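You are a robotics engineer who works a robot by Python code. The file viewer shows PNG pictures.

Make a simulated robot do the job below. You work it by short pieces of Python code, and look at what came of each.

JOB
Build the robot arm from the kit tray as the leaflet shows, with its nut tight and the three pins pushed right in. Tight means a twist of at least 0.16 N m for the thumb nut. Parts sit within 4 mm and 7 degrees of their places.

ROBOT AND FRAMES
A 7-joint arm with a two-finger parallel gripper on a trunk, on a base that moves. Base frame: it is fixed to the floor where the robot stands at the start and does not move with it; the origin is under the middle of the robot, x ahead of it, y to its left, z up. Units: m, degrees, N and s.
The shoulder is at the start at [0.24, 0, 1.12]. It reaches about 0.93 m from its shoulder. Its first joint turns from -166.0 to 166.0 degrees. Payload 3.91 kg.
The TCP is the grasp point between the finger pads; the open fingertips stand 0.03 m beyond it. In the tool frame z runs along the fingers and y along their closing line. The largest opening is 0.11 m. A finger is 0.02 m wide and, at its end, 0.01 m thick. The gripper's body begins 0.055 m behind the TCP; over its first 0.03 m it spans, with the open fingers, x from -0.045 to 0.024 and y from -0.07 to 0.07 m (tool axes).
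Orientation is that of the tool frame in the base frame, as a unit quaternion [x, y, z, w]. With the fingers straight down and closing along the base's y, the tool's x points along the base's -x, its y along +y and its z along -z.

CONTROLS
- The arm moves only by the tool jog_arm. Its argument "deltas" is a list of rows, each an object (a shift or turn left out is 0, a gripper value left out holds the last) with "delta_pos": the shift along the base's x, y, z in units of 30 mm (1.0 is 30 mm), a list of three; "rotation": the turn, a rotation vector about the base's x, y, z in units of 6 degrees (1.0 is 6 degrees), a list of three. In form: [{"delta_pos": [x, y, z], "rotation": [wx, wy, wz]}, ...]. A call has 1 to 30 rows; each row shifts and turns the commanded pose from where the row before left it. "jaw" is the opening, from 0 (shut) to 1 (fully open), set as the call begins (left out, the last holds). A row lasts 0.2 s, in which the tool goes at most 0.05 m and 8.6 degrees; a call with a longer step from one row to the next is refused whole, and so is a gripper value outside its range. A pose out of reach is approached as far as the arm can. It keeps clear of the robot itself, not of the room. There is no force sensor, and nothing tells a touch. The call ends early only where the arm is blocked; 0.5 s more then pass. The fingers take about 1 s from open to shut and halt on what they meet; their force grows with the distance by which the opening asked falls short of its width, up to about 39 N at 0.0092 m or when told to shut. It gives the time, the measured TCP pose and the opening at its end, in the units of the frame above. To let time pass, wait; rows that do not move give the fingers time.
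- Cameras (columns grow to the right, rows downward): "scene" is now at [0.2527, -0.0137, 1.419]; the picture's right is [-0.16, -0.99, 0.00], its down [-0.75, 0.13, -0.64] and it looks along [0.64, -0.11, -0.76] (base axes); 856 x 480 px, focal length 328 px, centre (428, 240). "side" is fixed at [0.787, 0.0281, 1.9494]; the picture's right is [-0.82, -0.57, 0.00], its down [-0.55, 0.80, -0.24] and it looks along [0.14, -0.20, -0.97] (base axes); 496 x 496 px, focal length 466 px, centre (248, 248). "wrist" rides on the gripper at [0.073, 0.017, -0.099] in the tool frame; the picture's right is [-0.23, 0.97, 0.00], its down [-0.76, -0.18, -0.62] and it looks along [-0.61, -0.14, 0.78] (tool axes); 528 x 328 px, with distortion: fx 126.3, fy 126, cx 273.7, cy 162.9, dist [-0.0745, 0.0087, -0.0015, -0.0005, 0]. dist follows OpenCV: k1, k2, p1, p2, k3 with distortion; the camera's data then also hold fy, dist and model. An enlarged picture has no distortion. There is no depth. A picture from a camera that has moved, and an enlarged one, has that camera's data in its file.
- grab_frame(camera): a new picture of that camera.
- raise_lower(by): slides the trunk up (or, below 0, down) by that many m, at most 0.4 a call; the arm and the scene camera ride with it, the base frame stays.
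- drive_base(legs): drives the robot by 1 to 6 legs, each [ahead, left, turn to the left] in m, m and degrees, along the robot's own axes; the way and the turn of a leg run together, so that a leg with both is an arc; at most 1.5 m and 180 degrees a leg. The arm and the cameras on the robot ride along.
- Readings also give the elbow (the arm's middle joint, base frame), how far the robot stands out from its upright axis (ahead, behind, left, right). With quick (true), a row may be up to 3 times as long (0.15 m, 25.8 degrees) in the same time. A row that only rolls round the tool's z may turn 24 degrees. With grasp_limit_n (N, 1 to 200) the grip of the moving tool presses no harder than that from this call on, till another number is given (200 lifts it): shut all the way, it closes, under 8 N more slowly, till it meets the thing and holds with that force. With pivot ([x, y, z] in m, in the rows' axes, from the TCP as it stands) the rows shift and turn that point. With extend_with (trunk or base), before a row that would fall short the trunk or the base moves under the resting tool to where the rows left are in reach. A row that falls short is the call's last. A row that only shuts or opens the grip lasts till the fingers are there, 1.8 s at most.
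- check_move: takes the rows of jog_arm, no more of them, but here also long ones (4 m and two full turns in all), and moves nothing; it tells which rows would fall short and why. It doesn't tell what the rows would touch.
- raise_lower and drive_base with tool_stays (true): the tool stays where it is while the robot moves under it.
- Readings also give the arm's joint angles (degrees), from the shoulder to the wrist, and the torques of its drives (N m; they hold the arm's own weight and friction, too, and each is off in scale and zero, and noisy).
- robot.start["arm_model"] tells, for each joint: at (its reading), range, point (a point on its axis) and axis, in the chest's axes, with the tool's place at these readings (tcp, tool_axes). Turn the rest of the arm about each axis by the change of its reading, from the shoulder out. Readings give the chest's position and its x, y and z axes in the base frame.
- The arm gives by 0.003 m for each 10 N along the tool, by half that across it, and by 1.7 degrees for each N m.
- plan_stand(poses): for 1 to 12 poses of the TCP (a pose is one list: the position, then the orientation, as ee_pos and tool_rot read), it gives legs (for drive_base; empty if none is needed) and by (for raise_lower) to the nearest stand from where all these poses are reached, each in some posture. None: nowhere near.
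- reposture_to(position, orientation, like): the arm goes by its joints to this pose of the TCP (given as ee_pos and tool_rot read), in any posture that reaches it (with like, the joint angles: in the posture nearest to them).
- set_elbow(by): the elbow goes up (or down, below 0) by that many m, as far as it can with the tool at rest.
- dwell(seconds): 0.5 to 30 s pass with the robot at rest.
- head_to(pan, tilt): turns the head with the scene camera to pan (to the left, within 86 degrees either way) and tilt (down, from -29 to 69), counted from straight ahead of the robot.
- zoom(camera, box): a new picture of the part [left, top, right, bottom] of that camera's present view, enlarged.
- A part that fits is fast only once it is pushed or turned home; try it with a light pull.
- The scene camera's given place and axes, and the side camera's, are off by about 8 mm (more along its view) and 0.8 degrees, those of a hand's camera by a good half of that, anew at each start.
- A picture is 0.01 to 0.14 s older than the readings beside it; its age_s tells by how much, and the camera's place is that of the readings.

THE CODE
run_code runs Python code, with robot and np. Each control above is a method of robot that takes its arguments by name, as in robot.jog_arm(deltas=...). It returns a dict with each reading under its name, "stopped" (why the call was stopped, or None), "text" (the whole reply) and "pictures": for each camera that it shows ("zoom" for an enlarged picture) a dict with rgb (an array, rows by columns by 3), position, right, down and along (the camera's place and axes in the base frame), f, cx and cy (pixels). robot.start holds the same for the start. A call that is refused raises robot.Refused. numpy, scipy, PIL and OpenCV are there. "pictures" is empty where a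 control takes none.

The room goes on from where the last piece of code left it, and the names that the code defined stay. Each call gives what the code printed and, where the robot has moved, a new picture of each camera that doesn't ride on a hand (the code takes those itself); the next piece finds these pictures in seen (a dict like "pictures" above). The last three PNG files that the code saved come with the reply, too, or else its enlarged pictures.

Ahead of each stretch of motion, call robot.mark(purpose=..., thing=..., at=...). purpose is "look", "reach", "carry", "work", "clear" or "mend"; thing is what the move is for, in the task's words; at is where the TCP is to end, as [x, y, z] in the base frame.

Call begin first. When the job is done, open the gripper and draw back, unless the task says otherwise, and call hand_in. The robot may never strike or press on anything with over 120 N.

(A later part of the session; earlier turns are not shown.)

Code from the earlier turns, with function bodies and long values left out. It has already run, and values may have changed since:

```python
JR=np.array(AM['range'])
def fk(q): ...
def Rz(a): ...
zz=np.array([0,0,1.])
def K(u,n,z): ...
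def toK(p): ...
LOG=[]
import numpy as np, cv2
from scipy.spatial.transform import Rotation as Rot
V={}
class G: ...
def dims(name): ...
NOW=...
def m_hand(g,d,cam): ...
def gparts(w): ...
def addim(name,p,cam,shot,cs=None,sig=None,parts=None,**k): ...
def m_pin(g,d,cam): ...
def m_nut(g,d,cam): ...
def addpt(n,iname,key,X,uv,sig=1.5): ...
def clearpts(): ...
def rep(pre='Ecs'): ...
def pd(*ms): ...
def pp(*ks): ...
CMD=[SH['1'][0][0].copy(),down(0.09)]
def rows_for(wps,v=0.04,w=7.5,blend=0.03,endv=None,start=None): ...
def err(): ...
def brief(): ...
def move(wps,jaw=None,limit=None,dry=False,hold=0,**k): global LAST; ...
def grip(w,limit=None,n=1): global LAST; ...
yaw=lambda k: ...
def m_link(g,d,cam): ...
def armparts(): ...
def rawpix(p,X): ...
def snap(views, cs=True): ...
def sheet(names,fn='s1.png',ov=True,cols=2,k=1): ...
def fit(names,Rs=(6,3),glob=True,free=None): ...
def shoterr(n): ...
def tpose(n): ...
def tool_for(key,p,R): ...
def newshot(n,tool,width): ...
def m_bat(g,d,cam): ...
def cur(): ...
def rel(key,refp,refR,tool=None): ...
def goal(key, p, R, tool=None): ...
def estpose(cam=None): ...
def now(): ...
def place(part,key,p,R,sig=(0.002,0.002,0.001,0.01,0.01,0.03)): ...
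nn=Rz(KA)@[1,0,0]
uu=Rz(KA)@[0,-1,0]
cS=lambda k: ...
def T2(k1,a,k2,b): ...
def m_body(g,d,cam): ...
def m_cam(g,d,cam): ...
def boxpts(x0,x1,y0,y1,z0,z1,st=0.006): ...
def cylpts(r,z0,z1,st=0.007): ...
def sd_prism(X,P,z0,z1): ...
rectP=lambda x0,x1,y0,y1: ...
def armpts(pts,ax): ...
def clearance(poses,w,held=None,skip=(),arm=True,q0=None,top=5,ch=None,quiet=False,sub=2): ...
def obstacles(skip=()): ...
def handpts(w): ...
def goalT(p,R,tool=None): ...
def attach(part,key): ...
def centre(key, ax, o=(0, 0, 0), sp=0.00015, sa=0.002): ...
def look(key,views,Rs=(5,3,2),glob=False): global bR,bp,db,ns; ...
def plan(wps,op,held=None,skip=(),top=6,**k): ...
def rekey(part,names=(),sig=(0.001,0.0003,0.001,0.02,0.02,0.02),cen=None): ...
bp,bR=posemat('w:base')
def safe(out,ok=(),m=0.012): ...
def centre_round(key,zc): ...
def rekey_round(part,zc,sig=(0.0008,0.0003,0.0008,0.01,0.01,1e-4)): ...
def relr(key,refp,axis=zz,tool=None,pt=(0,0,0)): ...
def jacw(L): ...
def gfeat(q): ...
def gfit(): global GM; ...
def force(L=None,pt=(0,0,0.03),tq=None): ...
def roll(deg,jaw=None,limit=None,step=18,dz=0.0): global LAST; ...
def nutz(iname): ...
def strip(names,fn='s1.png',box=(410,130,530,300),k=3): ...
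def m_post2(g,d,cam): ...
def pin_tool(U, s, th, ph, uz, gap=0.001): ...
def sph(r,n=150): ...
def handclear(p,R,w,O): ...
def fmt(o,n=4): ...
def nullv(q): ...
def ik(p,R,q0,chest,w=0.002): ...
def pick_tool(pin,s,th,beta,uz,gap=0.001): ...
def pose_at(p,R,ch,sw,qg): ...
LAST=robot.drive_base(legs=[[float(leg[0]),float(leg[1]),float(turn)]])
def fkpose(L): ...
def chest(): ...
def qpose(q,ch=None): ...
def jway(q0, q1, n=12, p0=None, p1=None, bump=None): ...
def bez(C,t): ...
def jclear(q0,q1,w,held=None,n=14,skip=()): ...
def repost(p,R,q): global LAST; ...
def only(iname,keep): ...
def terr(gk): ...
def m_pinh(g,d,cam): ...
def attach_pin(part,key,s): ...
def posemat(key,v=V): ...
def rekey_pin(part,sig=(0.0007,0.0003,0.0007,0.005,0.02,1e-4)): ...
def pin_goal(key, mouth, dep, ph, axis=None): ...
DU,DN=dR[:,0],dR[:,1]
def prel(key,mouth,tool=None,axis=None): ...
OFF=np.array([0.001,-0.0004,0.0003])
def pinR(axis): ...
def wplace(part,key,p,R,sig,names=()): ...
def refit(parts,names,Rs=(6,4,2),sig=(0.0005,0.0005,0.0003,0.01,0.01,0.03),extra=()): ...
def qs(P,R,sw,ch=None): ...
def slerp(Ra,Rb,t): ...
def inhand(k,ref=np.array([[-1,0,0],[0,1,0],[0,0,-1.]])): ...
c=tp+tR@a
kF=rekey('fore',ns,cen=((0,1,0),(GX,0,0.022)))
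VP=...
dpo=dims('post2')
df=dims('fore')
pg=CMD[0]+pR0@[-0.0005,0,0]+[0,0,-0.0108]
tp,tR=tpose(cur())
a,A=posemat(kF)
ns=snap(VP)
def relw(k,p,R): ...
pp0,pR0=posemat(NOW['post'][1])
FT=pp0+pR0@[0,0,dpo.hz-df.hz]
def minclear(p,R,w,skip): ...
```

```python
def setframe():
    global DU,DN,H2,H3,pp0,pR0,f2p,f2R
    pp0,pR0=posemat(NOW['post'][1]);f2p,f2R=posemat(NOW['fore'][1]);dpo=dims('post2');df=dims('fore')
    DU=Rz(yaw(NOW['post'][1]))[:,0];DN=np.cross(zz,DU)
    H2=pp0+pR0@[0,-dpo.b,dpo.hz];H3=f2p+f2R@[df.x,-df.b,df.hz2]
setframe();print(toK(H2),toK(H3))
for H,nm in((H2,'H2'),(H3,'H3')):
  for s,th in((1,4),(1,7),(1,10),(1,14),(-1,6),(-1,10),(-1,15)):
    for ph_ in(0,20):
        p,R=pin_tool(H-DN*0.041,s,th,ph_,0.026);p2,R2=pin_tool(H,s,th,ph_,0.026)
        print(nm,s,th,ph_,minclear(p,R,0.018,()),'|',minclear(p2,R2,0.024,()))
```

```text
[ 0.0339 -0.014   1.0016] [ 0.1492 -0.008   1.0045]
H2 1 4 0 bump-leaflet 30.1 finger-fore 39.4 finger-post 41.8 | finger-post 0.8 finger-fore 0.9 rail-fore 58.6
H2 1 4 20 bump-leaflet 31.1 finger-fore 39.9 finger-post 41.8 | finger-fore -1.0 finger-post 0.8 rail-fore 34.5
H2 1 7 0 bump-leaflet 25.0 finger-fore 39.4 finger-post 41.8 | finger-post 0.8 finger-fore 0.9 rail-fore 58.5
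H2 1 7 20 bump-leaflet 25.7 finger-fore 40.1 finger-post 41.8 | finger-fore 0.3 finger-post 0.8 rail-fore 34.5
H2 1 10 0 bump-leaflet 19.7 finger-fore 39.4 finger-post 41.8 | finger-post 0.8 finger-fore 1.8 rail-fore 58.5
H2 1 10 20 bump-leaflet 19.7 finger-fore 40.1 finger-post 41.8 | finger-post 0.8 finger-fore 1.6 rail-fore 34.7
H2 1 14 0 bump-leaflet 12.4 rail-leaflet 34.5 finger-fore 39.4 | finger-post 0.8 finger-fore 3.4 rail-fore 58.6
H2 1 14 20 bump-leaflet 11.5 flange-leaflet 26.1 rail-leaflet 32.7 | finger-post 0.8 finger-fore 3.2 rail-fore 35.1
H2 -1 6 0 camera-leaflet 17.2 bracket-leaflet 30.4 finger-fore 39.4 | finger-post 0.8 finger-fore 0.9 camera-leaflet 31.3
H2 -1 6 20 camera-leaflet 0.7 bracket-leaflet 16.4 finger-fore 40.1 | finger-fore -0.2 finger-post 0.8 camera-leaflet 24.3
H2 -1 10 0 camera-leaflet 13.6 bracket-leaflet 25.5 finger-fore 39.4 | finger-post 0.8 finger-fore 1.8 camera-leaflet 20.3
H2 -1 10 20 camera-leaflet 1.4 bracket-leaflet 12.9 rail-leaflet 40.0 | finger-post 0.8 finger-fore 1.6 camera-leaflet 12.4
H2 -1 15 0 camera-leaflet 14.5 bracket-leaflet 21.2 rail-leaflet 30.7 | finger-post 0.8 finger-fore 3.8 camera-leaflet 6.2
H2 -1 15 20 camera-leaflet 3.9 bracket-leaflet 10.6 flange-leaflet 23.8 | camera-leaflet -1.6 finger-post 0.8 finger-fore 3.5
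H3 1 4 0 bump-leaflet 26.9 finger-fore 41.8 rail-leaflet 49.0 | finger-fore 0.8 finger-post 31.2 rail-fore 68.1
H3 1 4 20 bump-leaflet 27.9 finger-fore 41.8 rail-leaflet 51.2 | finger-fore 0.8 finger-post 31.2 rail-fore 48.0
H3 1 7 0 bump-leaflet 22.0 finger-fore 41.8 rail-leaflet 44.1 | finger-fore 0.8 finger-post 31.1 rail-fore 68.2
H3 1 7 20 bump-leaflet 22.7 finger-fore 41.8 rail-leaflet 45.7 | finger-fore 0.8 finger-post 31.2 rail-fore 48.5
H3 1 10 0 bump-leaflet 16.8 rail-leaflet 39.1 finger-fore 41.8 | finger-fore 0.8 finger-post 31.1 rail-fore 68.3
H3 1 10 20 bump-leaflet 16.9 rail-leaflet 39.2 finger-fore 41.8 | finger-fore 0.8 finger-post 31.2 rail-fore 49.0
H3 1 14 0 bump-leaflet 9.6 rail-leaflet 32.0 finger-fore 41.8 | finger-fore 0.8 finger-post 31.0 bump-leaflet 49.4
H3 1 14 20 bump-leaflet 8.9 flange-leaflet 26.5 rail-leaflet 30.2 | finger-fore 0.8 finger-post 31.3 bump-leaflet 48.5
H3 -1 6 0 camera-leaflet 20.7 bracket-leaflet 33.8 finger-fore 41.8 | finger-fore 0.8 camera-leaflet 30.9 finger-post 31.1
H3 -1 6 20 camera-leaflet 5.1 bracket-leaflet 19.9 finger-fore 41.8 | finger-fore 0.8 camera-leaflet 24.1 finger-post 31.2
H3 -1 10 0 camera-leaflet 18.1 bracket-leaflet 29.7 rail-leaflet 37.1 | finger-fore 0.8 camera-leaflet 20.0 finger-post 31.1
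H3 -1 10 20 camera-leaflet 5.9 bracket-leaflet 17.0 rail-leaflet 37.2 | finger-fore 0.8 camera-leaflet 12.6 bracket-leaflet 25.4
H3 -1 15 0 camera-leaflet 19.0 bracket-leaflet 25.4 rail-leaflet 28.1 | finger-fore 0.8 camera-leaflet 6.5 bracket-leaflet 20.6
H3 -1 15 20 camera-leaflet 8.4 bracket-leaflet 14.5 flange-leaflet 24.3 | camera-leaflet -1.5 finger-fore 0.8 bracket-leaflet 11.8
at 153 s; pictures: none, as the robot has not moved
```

```python
qg1=np.array([-115,86,124,87,-1,78,-56.])
for pin in('pin2','pin3'):
  for beta in(-22,-12):
    p,R=pick_tool(pin,1,8,beta,0.026,gap=0.003)
    print(pin,beta,toK(p),minclear(p,R,0.028,(pin,'pin2')))
    for sw in(20,35,50,62,75):
        q=pose_at(p,R,chest(),sw,qg1);pf,Rf,pts,ax=fk(q);ch=chest()
        El=ch[0]+ch[1]@pts[3]
        print('   ',sw,q.round(),'err %.1f'%(1000*np.linalg.norm(ch[0]+ch[1]@pf-p)),'margin %.0f'%np.minimum(q-JR[:,0],JR[:,1]-q).min(),toK(El))
```

```text
pin2 -22 [-0.5186 -0.2378  0.8779] camera-table 10.8 finger-pin3 12.1 finger-holder2 17.5
    20 [-99. 116. 161. 120. -67.  65.  -4.] err 0.0 margin -14 [-0.5746 -0.5316  1.2519]
    35 [-112.  110.  148.  120.  -55.   54.  -12.] err 0.0 margin -1 [-0.5686 -0.6018  1.2216]
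    50 [-123.  102.  138.  120.  -40.   44.  -23.] err 0.0 margin 9 [-0.5521 -0.6621  1.1773]
    62 [-130.   95.  131.  120.  -24.   39.  -36.] err 0.0 margin 16 [-0.5323 -0.7005  1.1337]
    75 [-137.   86.  124.  120.   -3.   36.  -54.] err 0.0 margin 23 [-0.5051 -0.7301  1.0808]
pin2 -12 [-0.5146 -0.239   0.8779] finger-pin3 10.7 finger-holder2 17.6 finger-holder3 19.7
    20 [-101.  116.  162.  126.  -79.   64.    5.] err 0.0 margin -15 [-0.573  -0.5406  1.2529]
    35 [-114.  110.  150.  126.  -69.   51.    1.] err 0.0 margin -3 [-0.5641 -0.6136  1.2225]
    50 [-125.  103.  139.  126.  -56.   39.   -8.] err 0.0 margin 8 [-0.5438 -0.6763  1.178 ]
    62 [-133.   95.  133.  126.  -41.   31.  -20.] err 0.0 margin 14 [-0.5203 -0.7163  1.1342]
    75 [-140.   86.  127.  126.  -16.   26.  -42.] err 0.0 margin 20 [-0.4888 -0.7471  1.0811]
pin3 -22 [-0.4737 -0.2347  0.8779] camera-table 7.6 finger-holder3 17.5 finger-holder2 20.4
    20 [-98. 116. 162. 127. -71.  63.   3.] err 0.0 margin -15 [-0.5751 -0.5244  1.2527]
    35 [-111.  110.  150.  127.  -61.   51.   -3.] err 0.0 margin -3 [-0.5696 -0.5981  1.2223]
    50 [-123.  103.  140.  127.  -46.   40.  -14.] err 0.0 margin 7 [-0.5521 -0.6621  1.1779]
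    62 [-130.   95.  133.  127.  -29.   34.  -29.] err 0.0 margin 14 [-0.5302 -0.7033  1.1342]
    75 [-138.   86.  127.  127.   -6.   30.  -50.] err 0.0 margin 20 [-0.4999 -0.7358  1.081 ]
pin3 -12 [-0.4697 -0.2359  0.8779] finger-holder3 17.6 camera-table 19.6 finger-holder2 20.8
    20 [-99. 115. 163. 133. -83.  64.  14.] err 0.0 margin -16 [-0.5757 -0.5316  1.249 ]
    35 [-113.  110.  151.  133.  -75.   50.   10.] err 0.0 margin -4 [-0.5672 -0.6078  1.2191]
    50 [-125.  102.  142.  133.  -64.   37.    4.] err 0.0 margin 5 [-0.5456 -0.6741  1.1753]
    62 [-133.   95.  136.  133.  -50.   28.   -7.] err 0.0 margin 11 [-0.5198 -0.7169  1.1323]
    75 [-141.   86.  130.  133.  -24.   21.  -30.] err 0.0 margin 14 [-0.4848 -0.7507  1.08  ]
at 153 s; pictures: none, as the robot has not moved
```

```python
Pp,Rp=pick_tool('pin2',1,8,-15,0.026,gap=0.003)
Ph=Pp+[0,0,0.05]
qh=pose_at(Ph,Rp,chest(),62,qg1);print(qh.round())
p0,R0=CMD[0].copy(),CMD[1].copy()
up=(p0+[0,0,0.075],R0)
_,qu=clearance([tuple(CMD),up],0.03)
jclear(qu,qh,0.03)
ws=jway(qu,qh,n=12,p0=up)
for p,R in ws:print(toK(p).round(3),(bR.T@R[:,2]).round(2),(bR.T@R[:,0]).round(2))
```

```text
[-135.  101.  127.  129.  -36.   32.  -31.]
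clear: finger-fore 4.0 @0 | finger-post 4.1 @0 | rail-post 63.0 @0 | rail-fore 65.1 @0 | forearm-leaflet 106.3 @0 | joint margin 7 q [  -9.  113.   91.   77.   67.   94. -162.]
joint way: finger-fore -5 @0.14 | camera-pin2 13 @0.79 | finger-post 23 @0.07 | camera-tray 26 @0.93 | camera-holder1 29 @0.86 | bracket-pin2 29 @0.79
[0.002 0.011 1.065] [ 0.08 -0.13 -0.99] [-1.   -0.01 -0.08]
[-0.062  0.01   1.036] [ 0.21 -0.24 -0.95] [-0.98 -0.   -0.21]
[-0.122  0.001  1.014] [ 0.36 -0.3  -0.88] [-0.93 -0.03 -0.37]
[-0.177 -0.014  0.997] [ 0.53 -0.3  -0.79] [-0.84 -0.09 -0.53]
[-0.227 -0.033  0.985] [ 0.69 -0.24 -0.68] [-0.72 -0.15 -0.68]
[-0.274 -0.052  0.978] [ 0.82 -0.1  -0.56] [-0.57 -0.19 -0.8 ]
[-0.319 -0.073  0.972] [ 0.89  0.08 -0.44] [-0.42 -0.21 -0.88]
[-0.364 -0.096  0.967] [ 0.89  0.3  -0.33] [-0.28 -0.2  -0.94]
[-0.408 -0.123  0.961] [ 0.82  0.52 -0.24] [-0.18 -0.17 -0.97]
[-0.45  -0.155  0.953] [ 0.68  0.72 -0.18] [-0.11 -0.14 -0.98]
[-0.487 -0.194  0.942] [ 0.48  0.87 -0.14] [-0.07 -0.12 -0.99]
[-0.516 -0.239  0.928] [ 0.26  0.96 -0.14] [-0.04 -0.13 -0.99]
at 153 s; pictures: none, as the robot has not moved
```

```python
Ph=Pp+[0,0,0.07]
qh=pose_at(Ph,Rp,chest(),60,qg1);print(qh.round())
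ws=jway(qu,qh,n=12,p0=up,bump=(0,0,0.075))
wps=[(p0+[0,0,0.06],R0)]+[(ws[0][0]+[0,0,0.02],ws[0][1]),(ws[1][0]+[0,0,0.02],ws[1][1]),(ws[2][0]+[0,0,0.01],ws[2][1])]+ws[3:6]
out,q=plan(wps,0.03,top=8,v=0.042,w=7.5,blend=0.02)
print(toK(wps[-1][0]))
jclear(q,qh,0.03)
clearance([(Ph,Rp),(Pp,Rp)],0.028,q0=qh,sub=8,top=8)
```

```text
[-135.  104.  125.  130.  -40.   33.  -30.]
13 rows
every row is in reach
clear: finger-fore 4.0 @0 | finger-post 4.1 @0 | rail-post 63.0 @0 | rail-fore 65.1 @0 | forearm-leaflet 106.3 @0 | upper-leaflet 124.0 @0 | forearm-pin2 165.3 @13 | joint margin 7 q [ -72.   78.   71.  103.   47.   86. -133.]
[-0.2684 -0.0551  1.0665]
joint way: camera-pin2 41 @0.79 | camera-tray 50 @0.93 | finger-pin2 61 @1 | finger-pin3 62 @1 | finger-holder2 87 @1 | finger-holder3 87 @1
clear: finger-pin2 4.7 @1 | finger-pin3 10.9 @1 | finger-holder2 17.5 @1 | camera-table 19.5 @0.875 | finger-holder3 19.9 @1 | finger-holder1 20.7 @1 | rail-tray 23.8 @1 | finger-tray 32.0 @1 | joint margin 15 q [-132.   96.  132.  124.  -36.   33.  -25.]
at 153 s; pictures: scene, side
```

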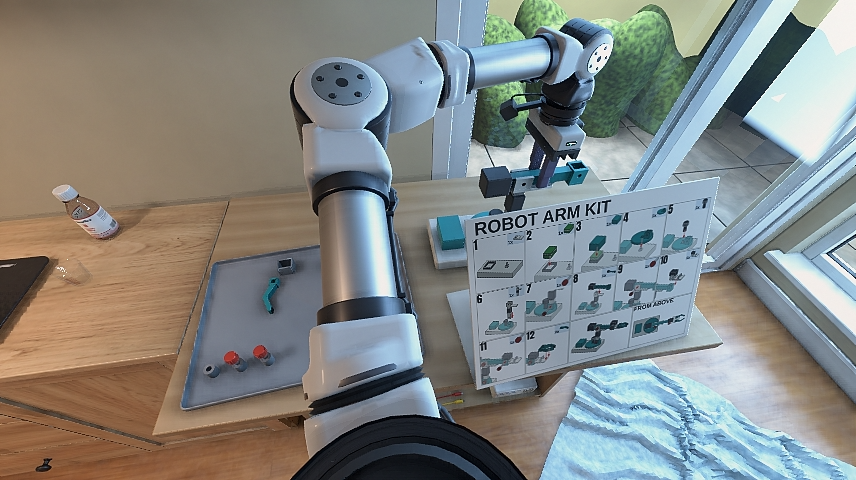

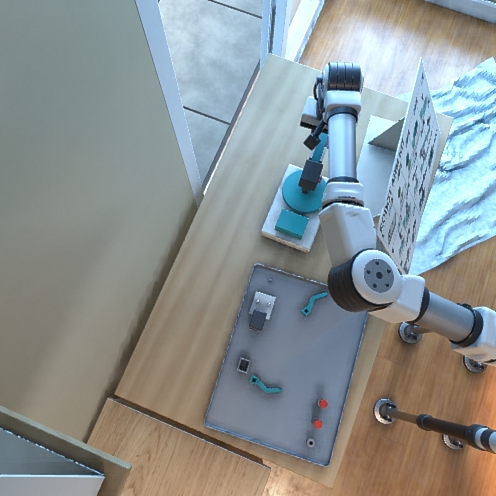

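```python
robot.mark(purpose='reach',thing='pin 2',at=[float(x) for x in Pp])
move(wps,jaw=0.029,v=0.042,w=7.5,blend=0.02)
out=jclear(np.array(LAST['joint angles']),qh,0.03)
assert out[0][1][0]>0.025
repost(Ph-OFF,Rp,qh)
c=V['w:pin2'][:3]+[0,0,0.035]
ns=snap([('wrist',c,3),('wrist',c+uu*0.02,1.8),('scene',c+[0,0,0.03],4),('side',c,6),('scene',K(0.06,0,1.0),5),('side',K(0.06,0,1.0),5)])
refit(['post','fore'],ns,extra=['w:pin2']);pp('w:pin2')
sheet(ns)
```

```text
t 156.0 stop None ee [0.7903, -0.163, 1.0661] err [-0.5  0.2 -0.4] [-0.32 -0.06  0.11] w 0.0296 
  q [-72.1, 80.5, 71.9, 102.9, 44.4, 85.1, -132.9] tq [1.46, 19.42, -9.45, -0.55, -1.03, -0.43, -0.02] elbow [0.4385, 0.0639, 1.0647] chest z 1.1127
joint way: camera-pin2 34 @0.79 | camera-tray 42 @0.93 | camera-table 45 @0.93 | finger-pin2 50 @1 | bracket-pin2 50 @0.79 | finger-pin3 51 @1
Traceback (most recent call last):
  File "code128", line 5, in <module>
    repost(Ph-OFF,Rp,qh)
    ~~~~~~^^^^^^^^^^^^^^
  File "code86", line 4, in repost
    LAST=robot.reposture_to(position=[float(x) for x in p],orientation=[float(x) for x in Rot.from_matrix(R).as_quat()],like=[float(x) for x in q]);CMD[0],CMD[1]=np.array(p),R
Refused: it found no way there; nothing moved
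at 156 s; pictures: scene, side
```

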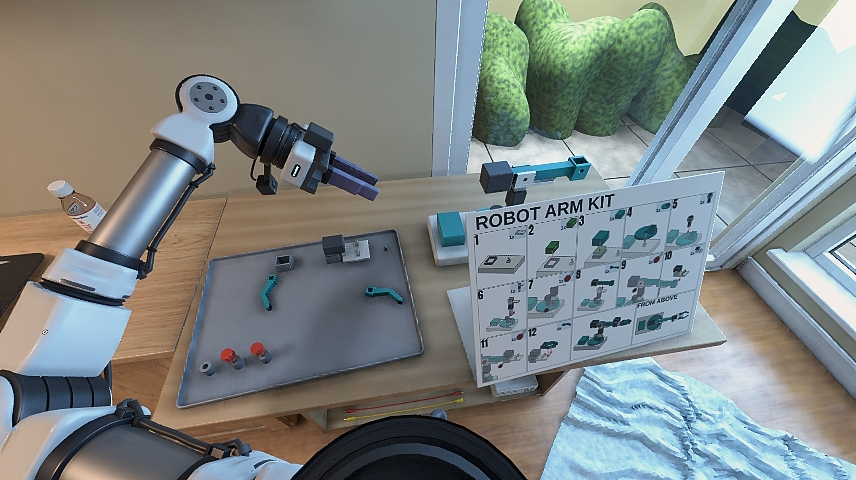

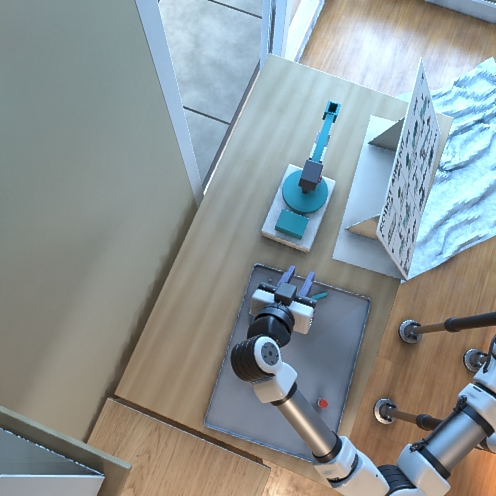

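```python
def longrow(p,R,p0=None,R0=None):
    p0=CMD[0] if p0 is None else p0;R0=CMD[1] if R0 is None else R0
    return dict(delta_pos=[float(x) for x in (p-p0)/0.03],rotation=[float(x) for x in np.degrees(Rot.from_matrix(R@R0.T).as_rotvec())/6])
for beta in(-15,-25,-35,-50):
    p,R=pick_tool('pin2',1,8,beta,0.026,gap=0.003)
    for dz in(0.07,0):
        print(beta,dz,robot.check_move(deltas=[longrow(p+[0,0,dz],R)])['text'])
    print(robot.plan_stand(poses=[[*map(float,p),*map(float,Rot.from_matrix(R).as_quat())]])['text'])
print(LAST['text'])
```

```text
-15 0.07 every row is in reach
-15 0 every row is in reach
legs: []
by: 0.0
-25 0.07 every row is in reach
-25 0 every row is in reach
legs: []
by: 0.0
-35 0.07 every row is in reach
-35 0 every row is in reach
legs: []
by: 0.0
-50 0.07 every row is in reach
-50 0 every row is in reach
legs: []
by: 0.0
clock: 156.0
ee_pos: [0.7903, -0.163, 1.0661]
tool_rot: [0.505, 0.723, -0.361, 0.302]
width: 0.0296
joint angles: [-72.1, 80.5, 71.9, 102.9, 44.4, 85.1, -132.9]
joint torques: [1.46, 19.42, -9.45, -0.55, -1.03, -0.43, -0.02]
elbow: [0.4385, 0.0639, 1.0647]
joints allow a turn about the tool's z of: [320.0, -70.0]
trunk travel left (down, up): [-0.638, 0.045]
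robot x, y, heading: [0.1378, -0.3433, 12.6]
stands out: [0.752, 0.34, 0.402, 0.34]
chest position: [0.2765, -0.3113, 1.1127]
chest axes: [[0.9757, 0.2191, -0.0001], [-0.2191, 0.9757, 0.0], [0.0001, 0.0, 1.0]]
head pan, tilt: [-9.4, 49.9]
at 156 s; pictures: scene, side
```

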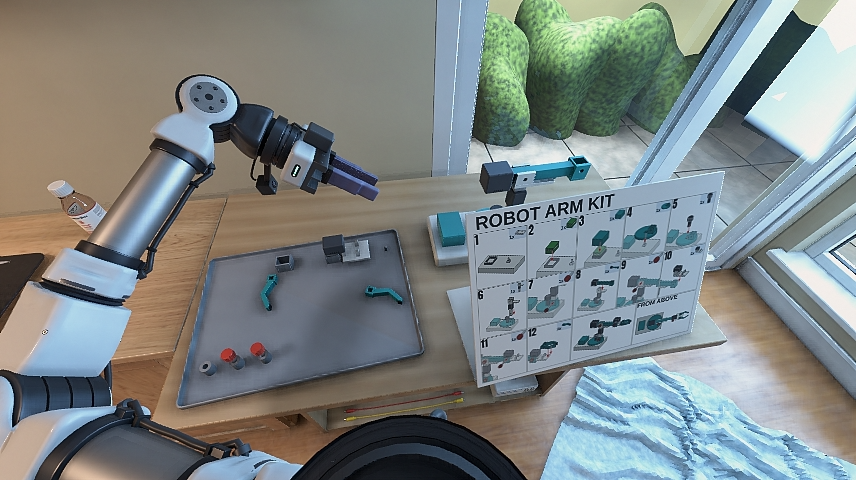

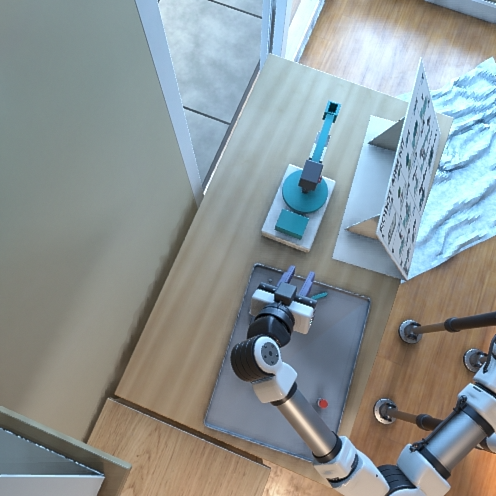

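```python
q0=np.array(LAST['joint angles'])
for beta in(-15,-22):
    Pp,Rp=pick_tool('pin2',1,8,beta,0.026,gap=0.003);Ph=Pp+[0,0,0.07]
    qh=pose_at(Ph,Rp,chest(),62,qg1);print(qh.round())
    ws=jway(q0,qh,n=8,p0=tuple(CMD),p1=(Ph-OFF,Rp),bump=(0,0,0.01))
    out,q=plan(ws+[(Pp-OFF,Rp)],0.029,top=8,v=0.042,w=7.5,blend=0.02)
    ch=chest();pts=fk(q)[2]@ch[1].T+ch[0];print([toK(x).round(3) for x in pts[[1,3,5]]])
```

```text
[-137.  104.  123.  131.  -37.   32.  -34.]
17 rows
every row is in reach
clear: finger-pin2 4.9 @17 | finger-pin3 11.4 @17 | finger-holder2 17.2 @17 | finger-holder3 19.8 @17 | finger-holder1 20.1 @17 | camera-table 20.4 @16.5 | rail-tray 23.5 @17 | finger-tray 31.6 @17 | joint margin -2 q [-166.   37.  107.  125.   73.   61. -116.]
[array([-0.238, -0.49 ,  1.114]), array([-0.322, -0.686,  0.821]), array([-0.569, -0.436,  0.906])]
[-134.  103.  122.  127.  -27.   38.  -44.]
15 rows
every row is in reach
clear: finger-pin2 5.0 @15 | camera-table 11.6 @14.5 | finger-pin3 12.5 @15 | finger-holder2 17.2 @15 | finger-holder1 20.1 @15 | finger-holder3 20.7 @15 | rail-tray 23.5 @15 | bracket-table 28.8 @15 | joint margin 4 q [-160.   35.  101.  121.   70.   69. -114.]
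[array([-0.238, -0.49 ,  1.114]), array([-0.341, -0.668,  0.816]), array([-0.595, -0.427,  0.906])]
at 156 s; pictures: scene, side
```

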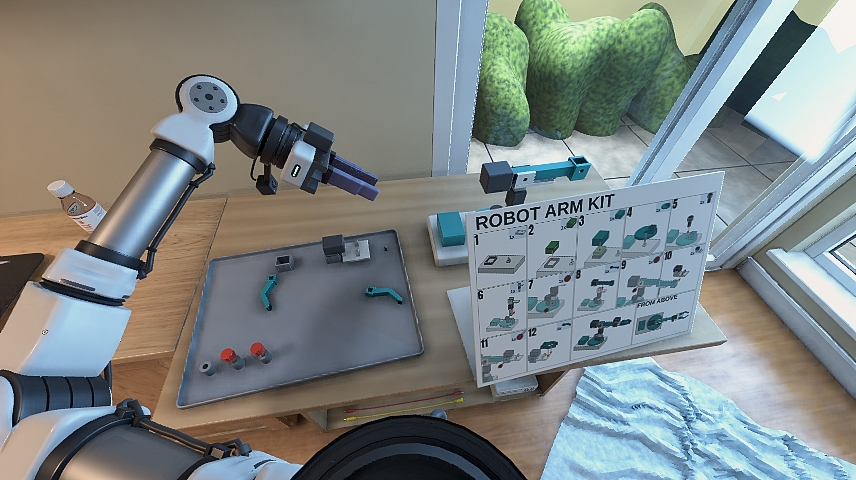

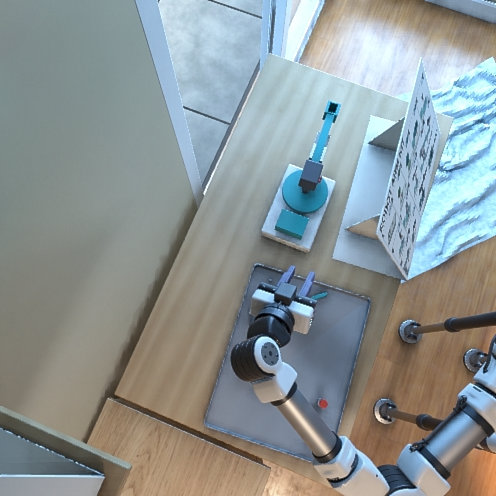

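```python
cands=[]
for beta in(-15,-20):
    Pp,Rp=pick_tool('pin2',1,8,beta,0.026,gap=0.003);Ph=Pp+[0,0,0.06]
    for sw in(38,45,52,75,90,105):
        qh=pose_at(Ph,Rp,chest(),sw,qg1);ch=chest();pts=fk(qh)[2]@ch[1].T+ch[0]
        print(beta,sw,qh.round(),toK(pts[3]).round(3),end=' ')
        o=jclear(q0,qh,0.03)
        _,qe=clearance([(Ph,Rp),(Pp,Rp)],0.028,q0=qh,quiet=True);print('     at pin',qe.round())
```

```text
-15 38 [-121.  119.  140.  131.  -63.   49.  -11.] [-0.533 -0.636  1.265] joint way: camera-pin2 19 @0.79 | camera-pin3 32 @0.71 | camera-tray 35 @0.93 | bracket-pin2 37 @0.79 | camera-holder1 41 @0.86 | camera-table 41 @0.93
     at pin [-121.  107.  141.  125.  -57.   44.  -10.]
-15 45 [-126.  115.  134.  131.  -57.   43.  -16.] [-0.527 -0.666  1.242] joint way: camera-pin2 23 @0.79 | camera-tray 38 @0.93 | camera-pin3 40 @0.71 | bracket-pin2 43 @0.79 | camera-table 43 @0.93 | camera-holder1 45 @0.86
     at pin [-125.  105.  138.  125.  -52.   41.  -13.]
-15 52 [-130.  110.  130.  131.  -50.   38.  -21.] [-0.52  -0.692  1.216] joint way: camera-pin2 29 @0.79 | camera-tray 40 @0.93 | camera-table 45 @0.93 | bracket-pin2 47 @0.79 | camera-pin3 49 @0.71 | camera-holder1 49 @0.86
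     at pin [-128.  102.  135.  125.  -46.   37.  -18.]
-15 75 [-142.   93.  118.  131.  -12.   27.  -55.] [-0.485 -0.754  1.114] joint way: camera-pin2 41 @0.71 | camera-tray 43 @0.86 | camera-table 47 @0.93 | finger-pin2 51 @1 | finger-pin3 52 @1 | camera-holder1 54 @0.79
     at pin [-141.   86.  124.  125.   -9.   28.  -50.]
-15 90 [-148.   80.  112.  131.   21.   28.  -84.] [-0.455 -0.77   1.04 ] joint way: camera-tray 41 @0.86 | camera-pin2 42 @0.71 | camera-table 47 @0.93 | finger-pin2 51 @1 | finger-pin3 52 @1 | camera-holder1 54 @0.71
     at pin [-148.   75.  118.  125.   24.   30.  -79.]
-15 105 [-153.   67.  107.  131.   45.   36. -106.] [-0.421 -0.765  0.966] joint way: camera-tray 39 @0.79 | camera-pin2 40 @0.64 | camera-table 45 @0.86 | finger-pin2 51 @1 | camera-holder1 52 @0.71 | finger-pin3 52 @1
     at pin [-154.   62.  113.  125.   47.   38.  -99.]
-20 38 [-119.  119.  140.  127.  -56.   51.  -18.] [-0.537 -0.629  1.263] joint way: camera-pin2 15 @0.79 | camera-pin3 31 @0.71 | camera-tray 31 @0.93 | bracket-pin2 35 @0.79 | camera-holder1 37 @0.86 | camera-table 40 @0.93
     at pin [-120.  107.  141.  122.  -50.   47.  -16.]
-20 45 [-124.  114.  134.  127.  -50.   46.  -23.] [-0.532 -0.659  1.24 ] joint way: camera-pin2 22 @0.79 | camera-tray 34 @0.93 | bracket-pin2 41 @0.79 | camera-holder1 42 @0.86 | camera-table 42 @0.93 | camera-pin3 42 @0.71
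     at pin [-123.  105.  138.  122.  -45.   44.  -20.]
-20 52 [-129.  110.  129.  127.  -42.   42.  -29.] [-0.526 -0.685  1.214] joint way: camera-pin2 30 @0.79 | camera-tray 36 @0.93 | camera-table 44 @0.93 | bracket-pin2 46 @0.79 | camera-holder1 47 @0.86 | camera-holder2 51 @0.79
     at pin [-127.  102.  135.  122.  -38.   41.  -25.]
-20 75 [-140.   92.  117.  127.   -7.   33.  -60.] [-0.494 -0.746  1.113] joint way: camera-tray 41 @0.86 | camera-pin2 44 @0.71 | camera-table 45 @0.93 | finger-pin2 51 @1 | finger-pin3 52 @1 | camera-holder1 53 @0.79
     at pin [-139.   86.  123.  122.   -3.   34.  -56.]
-20 90 [-146.   80.  110.  127.   20.   34.  -84.] [-0.465 -0.762  1.04 ] joint way: camera-tray 40 @0.86 | camera-pin2 45 @0.71 | camera-table 46 @0.93 | finger-pin2 51 @1 | finger-pin3 52 @1 | camera-holder1 55 @0.71
     at pin [-145.   75.  117.  122.   23.   36.  -79.]
-20 105 [-150.   67.  105.  127.   42.   41. -103.] [-0.434 -0.756  0.967] joint way: camera-tray 38 @0.86 | camera-pin2 44 @0.64 | camera-table 45 @0.93 | finger-pin2 51 @1 | finger-pin3 52 @1 | camera-holder1 53 @0.71
     at pin [-151.   63.  111.  122.   44.   43.  -96.]
at 156 s; pictures: none, as the robot has not moved
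```

```python
done=False
for beta,sw,dz in[(-19,52,0.07),(-19,45,0.075),(-19,40,0.085),(-19,80,0.06),(-19,95,0.06),(-19,110,0.06)]:
    Pp,Rp=pick_tool('pin2',1,8.5,beta,0.026,gap=0.003);Ph=Pp+[0,0,dz]
    qh=pose_at(Ph,Rp,chest(),sw,qg1);o=jclear(q0,qh,0.03)
    if o[0][1][0]<0.025: continue
    try:
        repost(Ph-OFF,Rp,qh);done=True;print('went',beta,sw,dz,qh.round());break
    except robot.Refused as e: print(beta,sw,qh.round(),e)
if done:
    c=V['w:pin2'][:3]+[0,0,0.035]
    ns=snap([('wrist',c,3),('wrist',c+uu*0.02,1.8),('scene',c+[0,0,0.03],4),('side',c,6),('scene',K(0.06,0,1.0),5),('side',K(0.06,0,1.0),5)])
    refit(['post','fore'],ns,extra=['w:pin2']);pp('w:pin2')
    sheet(ns)
```

```text
joint way: camera-pin2 38 @0.79 | camera-tray 47 @0.93 | camera-holder1 57 @0.86 | camera-table 60 @1 | finger-pin2 61 @1 | finger-pin3 62 @1
-19 52 [-130.  111.  128.  129.  -44.   40.  -29.] it found no way there; nothing moved
joint way: camera-pin2 35 @0.79 | camera-tray 49 @0.93 | finger-pin2 66 @1 | finger-pin3 67 @1 | finger-holder2 92 @1 | finger-holder1 94 @1
-19 45 [-126.  117.  132.  129.  -51.   45.  -23.] it found no way there; nothing moved
joint way: camera-pin2 40 @0.79 | camera-pin3 56 @0.79 | camera-tray 56 @0.93 | finger-pin2 76 @1 | finger-pin3 77 @1
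-19 40 [-123.  121.  135.  130.  -56.   49.  -21.] it found no way there; nothing moved
joint way: camera-tray 43 @0.86 | camera-pin2 45 @0.71 | camera-table 47 @0.93 | finger-pin2 51 @1 | finger-pin3 52 @1 | camera-holder1 56 @0.79
-19 80 [-143.   89.  114.  128.    3.   31.  -69.] it found no way there; nothing moved
joint way: camera-tray 41 @0.86 | camera-pin2 46 @0.71 | camera-table 47 @0.93 | finger-pin2 51 @1 | finger-pin3 52 @1 | camera-holder1 56 @0.71
-19 95 [-148.   76.  109.  128.   29.   35.  -93.] it found no way there; nothing moved
joint way: camera-tray 39 @0.79 | camera-pin2 43 @0.64 | camera-table 46 @0.86 | finger-pin2 51 @1 | finger-pin3 52 @0.93 | camera-holder1 52 @0.71
-19 110 [-152.   63.  103.  128.   49.   43. -109.] it found no way there; nothing moved
at 156 s; pictures: scene, side
```

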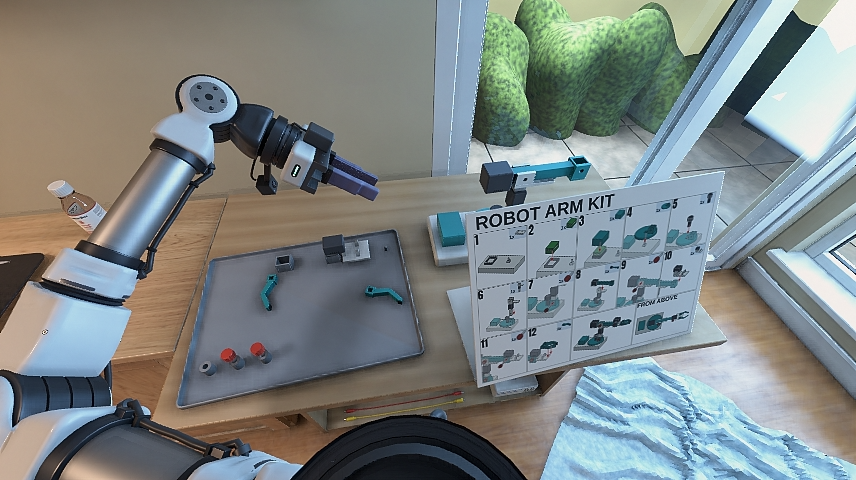

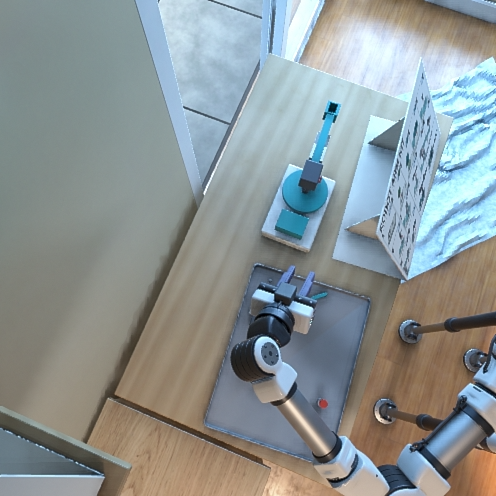

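```python
Pp,Rp=pick_tool('pin2',1,8.5,-19,0.026,gap=0.003)
for b2,dz,sw in[(-19,0.15,50),(-35,0.11,50),(-45,0.11,50),(-55,0.11,50)]:
    Pi,Ri=pick_tool('pin2',1,8.5,b2,0.026,gap=0.003);Pi=Pi+[0,0,dz]
    qi=pose_at(Pi,Ri,chest(),sw,qg1);print(b2,dz,qi.round(),end=' ');o=jclear(q0,qi,0.03)
    rows,poses=rows_for([(Pp+[0,0,0.05],Rp),(Pp,Rp)],v=0.03,w=7,blend=0.02,start=(Pi,Ri))
    out,q=clearance([(Pi,Ri)]+poses,0.029,q0=qi)
    ch=chest();pts=fk(q)[2]@ch[1].T+ch[0];print('   elbow',toK(pts[3]).round(3))
```

```text
-19 0.15 [-135.  121.  118.  133.  -47.   43.  -37.] joint way: 
clear: finger-pin2 5.2 @6.5 | finger-pin3 11.1 @7 | camera-table 15.1 @6.5 | finger-holder2 17.6 @7 | finger-holder3 20.0 @7 | joint margin 4 q [-130.   98.  131.  123.  -32.   37.  -31.]
   elbow [-0.531 -0.701  1.142]
-35 0.11 [-125.  115.  124.  120.  -30.   56.  -46.] joint way: 
clear: finger-pin2 5.2 @5.5 | finger-pin3 11.1 @6 | camera-table 15.1 @5 | finger-holder2 17.6 @6 | finger-holder3 20.0 @6 | joint margin 9 q [-132.   97.  130.  123.  -29.   36.  -34.]
   elbow [-0.527 -0.707  1.133]
-45 0.11 [-120.  114.  125.  113.  -23.   65.  -50.] joint way: 
clear: finger-pin2 5.2 @6.5 | finger-pin3 11.1 @7 | camera-table 15.1 @6.5 | finger-holder2 17.6 @7 | finger-holder3 20.0 @7 | joint margin 10 q [-132.   96.  129.  123.  -26.   35.  -36.]
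   elbow [-0.524 -0.712  1.127]
-55 0.11 [-114.  113.  125.  106.  -18.   74.  -52.] joint way: 
clear: finger-pin2 5.2 @8.5 | finger-pin3 11.1 @9 | camera-table 15.1 @8.5 | finger-holder2 17.6 @9 | finger-holder3 20.0 @9 | joint margin 12 q [-133.   95.  129.  123.  -25.   35.  -37.]
   elbow [-0.522 -0.714  1.123]
at 156 s; pictures: none, as the robot has not moved
```

```python
done=False
for b2,dz,sw in[(-19,0.12,55),(-35,0.11,55),(-45,0.11,55),(-55,0.11,55)]:
    Pi,Ri=pick_tool('pin2',1,8.5,b2,0.026,gap=0.003);Pi=Pi+[0,0,dz]
    qi=pose_at(Pi,Ri,chest(),sw,qg1);o=jclear(q0,qi,0.03)
    if o and o[0][1][0]<0.025: continue
    try:
        repost(Pi-OFF,Ri,qi);done=True;print('went',b2,sw,dz,qi.round());break
    except robot.Refused as e: print(b2,sw,qi.round(),e)
if done:
    c=V['w:pin2'][:3]+[0,0,0.035]
    ns=snap([('wrist',c,3),('wrist',c+uu*0.02,1.8),('scene',c+[0,0,0.03],4),('side',c,6),('scene',K(0.06,0,1.0),5),('side',K(0.06,0,1.0),5)])
    refit(['post','fore'],ns,extra=['w:pin2']);pp('w:pin2')
    sheet(ns)
```

```text
joint way: 
-19 55 [-135.  114.  119.  131.  -41.   39.  -38.] it found no way there; nothing moved
joint way: 
-35 55 [-128.  112.  121.  120.  -25.   54.  -50.] it found no way there; nothing moved
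joint way: 
-45 55 [-122.  111.  121.  113.  -19.   63.  -54.] it found no way there; nothing moved
joint way: 
-55 55 [-117.  109.  122.  106.  -14.   73.  -56.] it found no way there; nothing moved
at 156 s; pictures: scene, side
```

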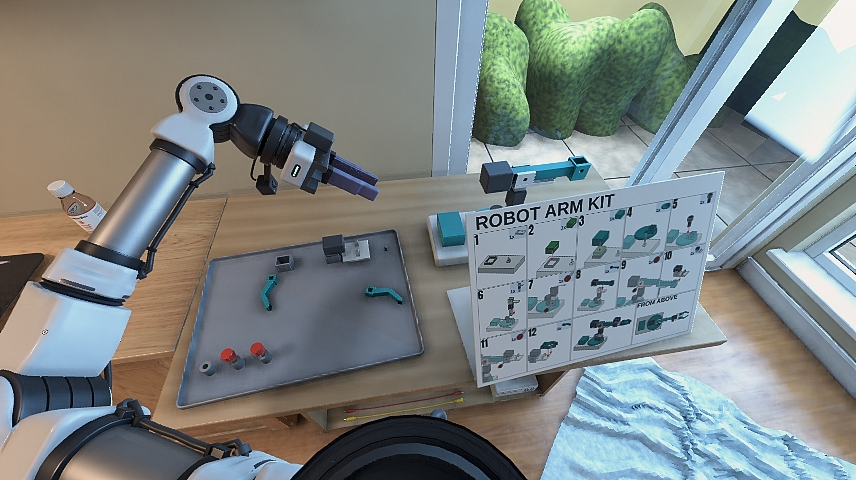

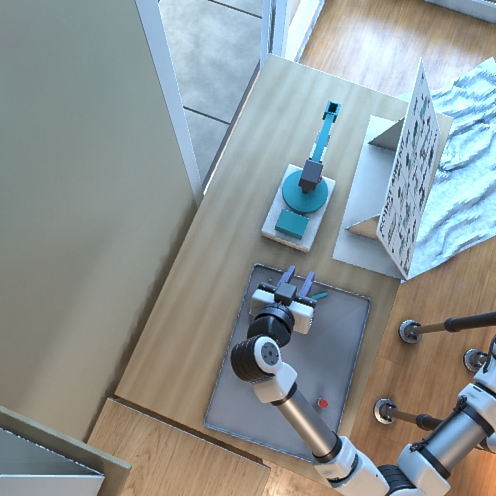

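```python
Ph=Pp+[0,0,0.05]
qh=pose_at(Ph,Rp,chest(),62,qg1)
for sw in(80,60,45,30):
    qa=pose_at(*CMD,chest(),sw,q0);ch=chest();Ea=(fk(qa)[2]@ch[1].T+ch[0])[3]
    for nm,ws in(('jway',jway(qa,qh,n=8,p0=tuple(CMD),p1=(Ph-OFF,Rp),bump=(0,0,0.03))),('line',[(Ph-OFF+[0,0,0.04],Rp),(Ph-OFF,Rp)])):
        rows,poses=rows_for(ws+[(Pp-OFF,Rp)],v=0.042,w=7.5,blend=0.02)
        print(sw,nm,qa.round(),'elbow z %.3f'%Ea[2],len(rows),end=' ')
        out,q=clearance([tuple(CMD)]+poses,0.029,q0=qa,top=4)
        pts=fk(q)[2]@ch[1].T+ch[0];print('   elbow',toK(pts[3]).round(3))
```

```text
80 jway [ -76.  103.   90.  103.   23.   73. -114.] elbow z 1.192 14 clear: finger-pin2 4.9 @14 | finger-pin3 11.9 @14 | camera-table 16.0 @13.5 | finger-holder2 17.2 @14 | joint margin 15 q [-149.   70.  114.  123.   34.   38.  -88.]
   elbow [-0.44  -0.756  0.974]
80 line [ -76.  103.   90.  103.   23.   73. -114.] elbow z 1.192 14 clear: finger-pin2 4.9 @14 | finger-pin3 11.9 @14 | camera-table 16.0 @13.5 | finger-holder2 17.2 @14 | joint margin 15 q [-149.   69.  114.  123.   36.   38.  -90.]
   elbow [-0.437 -0.756  0.97 ]
60 jway [-74. 118. 103. 103.   5.  69. -98.] elbow z 1.276 14 clear: finger-pin2 4.9 @14 | finger-pin3 11.9 @14 | camera-table 16.0 @13.5 | finger-holder2 17.2 @14 | joint margin 7 q [-143.   79.  119.  123.   14.   33.  -71.]
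   elbow [-0.473 -0.753  1.03 ]
60 line [-74. 118. 103. 103.   5.  69. -98.] elbow z 1.276 14 clear: finger-pin2 4.9 @14 | finger-pin3 11.9 @14 | camera-table 16.0 @13.5 | finger-holder2 17.2 @14 | joint margin 7 q [-144.   78.  118.  123.   18.   34.  -74.]
   elbow [-0.467 -0.754  1.021]
45 jway [-69. 129. 115. 103.  -9.  69. -85.] elbow z 1.329 14 clear: finger-pin2 4.9 @14 | finger-pin3 11.9 @14 | camera-table 16.0 @13.5 | finger-holder2 17.2 @14 | joint margin -3 q [-140.   85.  122.  123.    2.   32.  -60.]
   elbow [-0.489 -0.745  1.061]
45 line [-69. 129. 115. 103.  -9.  69. -85.] elbow z 1.329 14 clear: finger-pin2 4.9 @14 | finger-pin3 11.9 @14 | camera-table 16.0 @13.5 | finger-holder2 17.2 @14 | joint margin -3 q [-141.   83.  121.  123.    6.   32.  -64.]
   elbow [-0.484 -0.748  1.051]
30 jway [-60. 139. 131. 103. -22.  73. -73.] elbow z 1.370 14 clear: finger-pin2 4.9 @14 | finger-pin3 11.9 @14 | camera-table 16.0 @13.5 | finger-holder2 17.2 @14 | joint margin -13 q [-136.   91.  126.  123.  -14.   33.  -46.]
   elbow [-0.509 -0.729  1.098]
30 line [-60. 139. 131. 103. -22.  73. -73.] elbow z 1.370 14 clear: finger-pin2 4.9 @14 | finger-pin3 11.9 @14 | camera-table 16.0 @13.5 | finger-holder2 17.2 @14 | joint margin -13 q [-137.   90.  125.  123.  -11.   33.  -49.]
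   elbow [-0.505 -0.733  1.09 ]
at 156 s; pictures: none, as the robot has not moved
```

```python
ws=jway(q0,qh,n=10,p0=tuple(CMD),p1=(Ph-OFF,Rp),bump=(0,0,0.04))
done=False
for i in(7,6,5,4,3,2):
  for sw in(58,70):
    Pi,Ri=ws[i];qi=pose_at(Pi,Ri,chest(),sw,q0+(qh-q0)*(i+1)/10);o=jclear(q0,qi,0.03)
    if o and o[0][1][0]<0.025: continue
    try:
        repost(Pi,Ri,qi);done=True;print('went',i,sw,qi.round());break
    except robot.Refused as e: print(i,sw,toK(Pi).round(3),qi.round(),e)
  if done:break
```

```text
joint way: camera-pin2 48 @0.93
7 58 [-0.457 -0.172  1.007] [-118.  110.  119.  124.  -32.   50.  -45.] it found no way there; nothing moved
joint way: camera-pin2 50 @0.93
7 70 [-0.457 -0.172  1.007] [-123.  100.  112.  124.  -17.   46.  -58.] it found no way there; nothing moved
joint way: 
t 158.3 stop None ee [0.6636, -0.0337, 1.0384] err [-0.1 -0.3  1.1] [ 0.21  0.   -0.21] w 0.0296 
  q [-112.2, 110.3, 113.3, 121.1, -26.1, 54.3, -53.9] tq [1.21, 14.97, -9.39, -1.07, -0.81, 0.55, -0.03] elbow [0.2037, 0.0095, 1.2235] chest z 1.1123
went 6 58 [-111.  112.  115.  121.  -29.   55.  -51.]
at 158 s; pictures: scene, side
```

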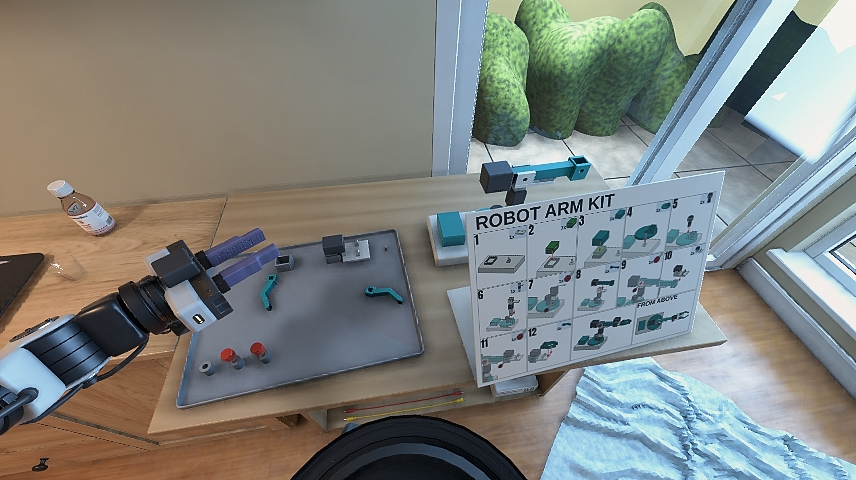

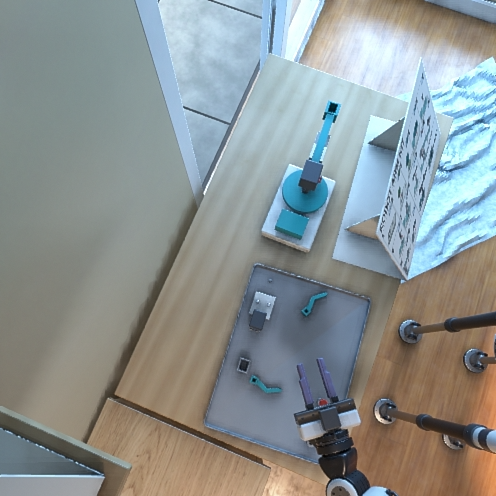

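```python
Ph=Pp+[0,0,0.035]
wps=[(Pp-OFF+[0,0,0.085]-nn*0.002,slerp(CMD[1],Rp,0.9)),(Ph-OFF,Rp)]
out,q=plan(wps,0.029,top=8,v=0.035,w=7,blend=0.03)
safe(out,m=0.012)
move(wps,v=0.035,w=7,blend=0.03)
force()
c=V['w:pin2'][:3]+[0,0,0.035]
ns=snap([('wrist',c,3),('wrist',c+uu*0.02,1.8),('scene',c+[0,0,0.03],4),('side',c,6),('scene',K(0.06,0,1.0),5),('side',K(0.06,0,1.0),5)])
refit(['post','fore'],ns,extra=['w:pin2']);pp('w:pin2')
sheet(ns)
```

```text
8 rows
would fall short: row 2, 3, 4, 5, 6 (row 2: the arm would meet the robot's body; short by 0.009 m and 2.0 degrees; another posture of the arm reaches the last pose; with extend_with the robot looks for a place from which the rows are in reach)
clear: finger-pin2 26.3 @8 | finger-pin3 28.7 @8 | camera-table 30.9 @8 | bracket-table 44.0 @8 | camera-tray 45.4 @8 | finger-holder2 51.8 @8 | finger-holder3 52.9 @8 | finger-holder1 53.9 @8 | joint margin 14 q [-135.   98.  125.  126.  -24.   34.  -41.]
t 159.2 stop None ee [0.6375, -0.016, 1.0218] err [ 81.4 -55.2 109. ] [ -0.88  -4.34 -26.93] w 0.0296 
  q [-117.2, 110.1, 116.6, 123.3, -27.8, 51.2, -49.8] tq [1.33, 15.99, -8.69, -1.08, -0.91, 0.63, -0.04] elbow [0.1743, -0.0044, 1.2282] chest z 1.1185
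force by hand u,n,z [-0.1  0.3  0.2] j7 0.04
60wr0 | 
60wr1 | padM 15 0.60
60sc2 | fA 33 0.15 | pin2 30 0.37 | pin3 30 0.27 | padP 3 1.71 | padM 6 1.58
60si3 | fA 8 0.57 | pin2 5 0.89 | pin3 31 0.33 | padP 26 0.53 | padM 39 0.14
60sc4 | cov 16 0.72 | disc 10 0.95 | base 8 0.41 | post 182 0.26 | fore 269 0.13 | nut 12 0.13
60si5 | disc 50 0.24 | base 37 0.24 | post 151 0.35 | fore 291 0.24 | nut 21 0.53 | pin1 16 0.32
shot 60 tool-cmd [ 82.63 -55.18 108.74] [ -0.87  -4.37 -26.97] camread-cmd [ 82.41 -55.56 109.09] [ -0.87  -4.37 -26.97] ee-cmd [ 81.44 -55.18 108.99]
w:post_60 [ 0.9134 -0.4451  0.865 ] [  0.22  -0.22 -74.36]
w:fore_60 [ 0.9127 -0.445   0.9819] [  0.06  -0.08 -74.2 ]
w:pin2 [0.5806 0.0361 0.8246] [-0.    0.   -4.23]
at 159 s; pictures: scene, side, s1.png
```

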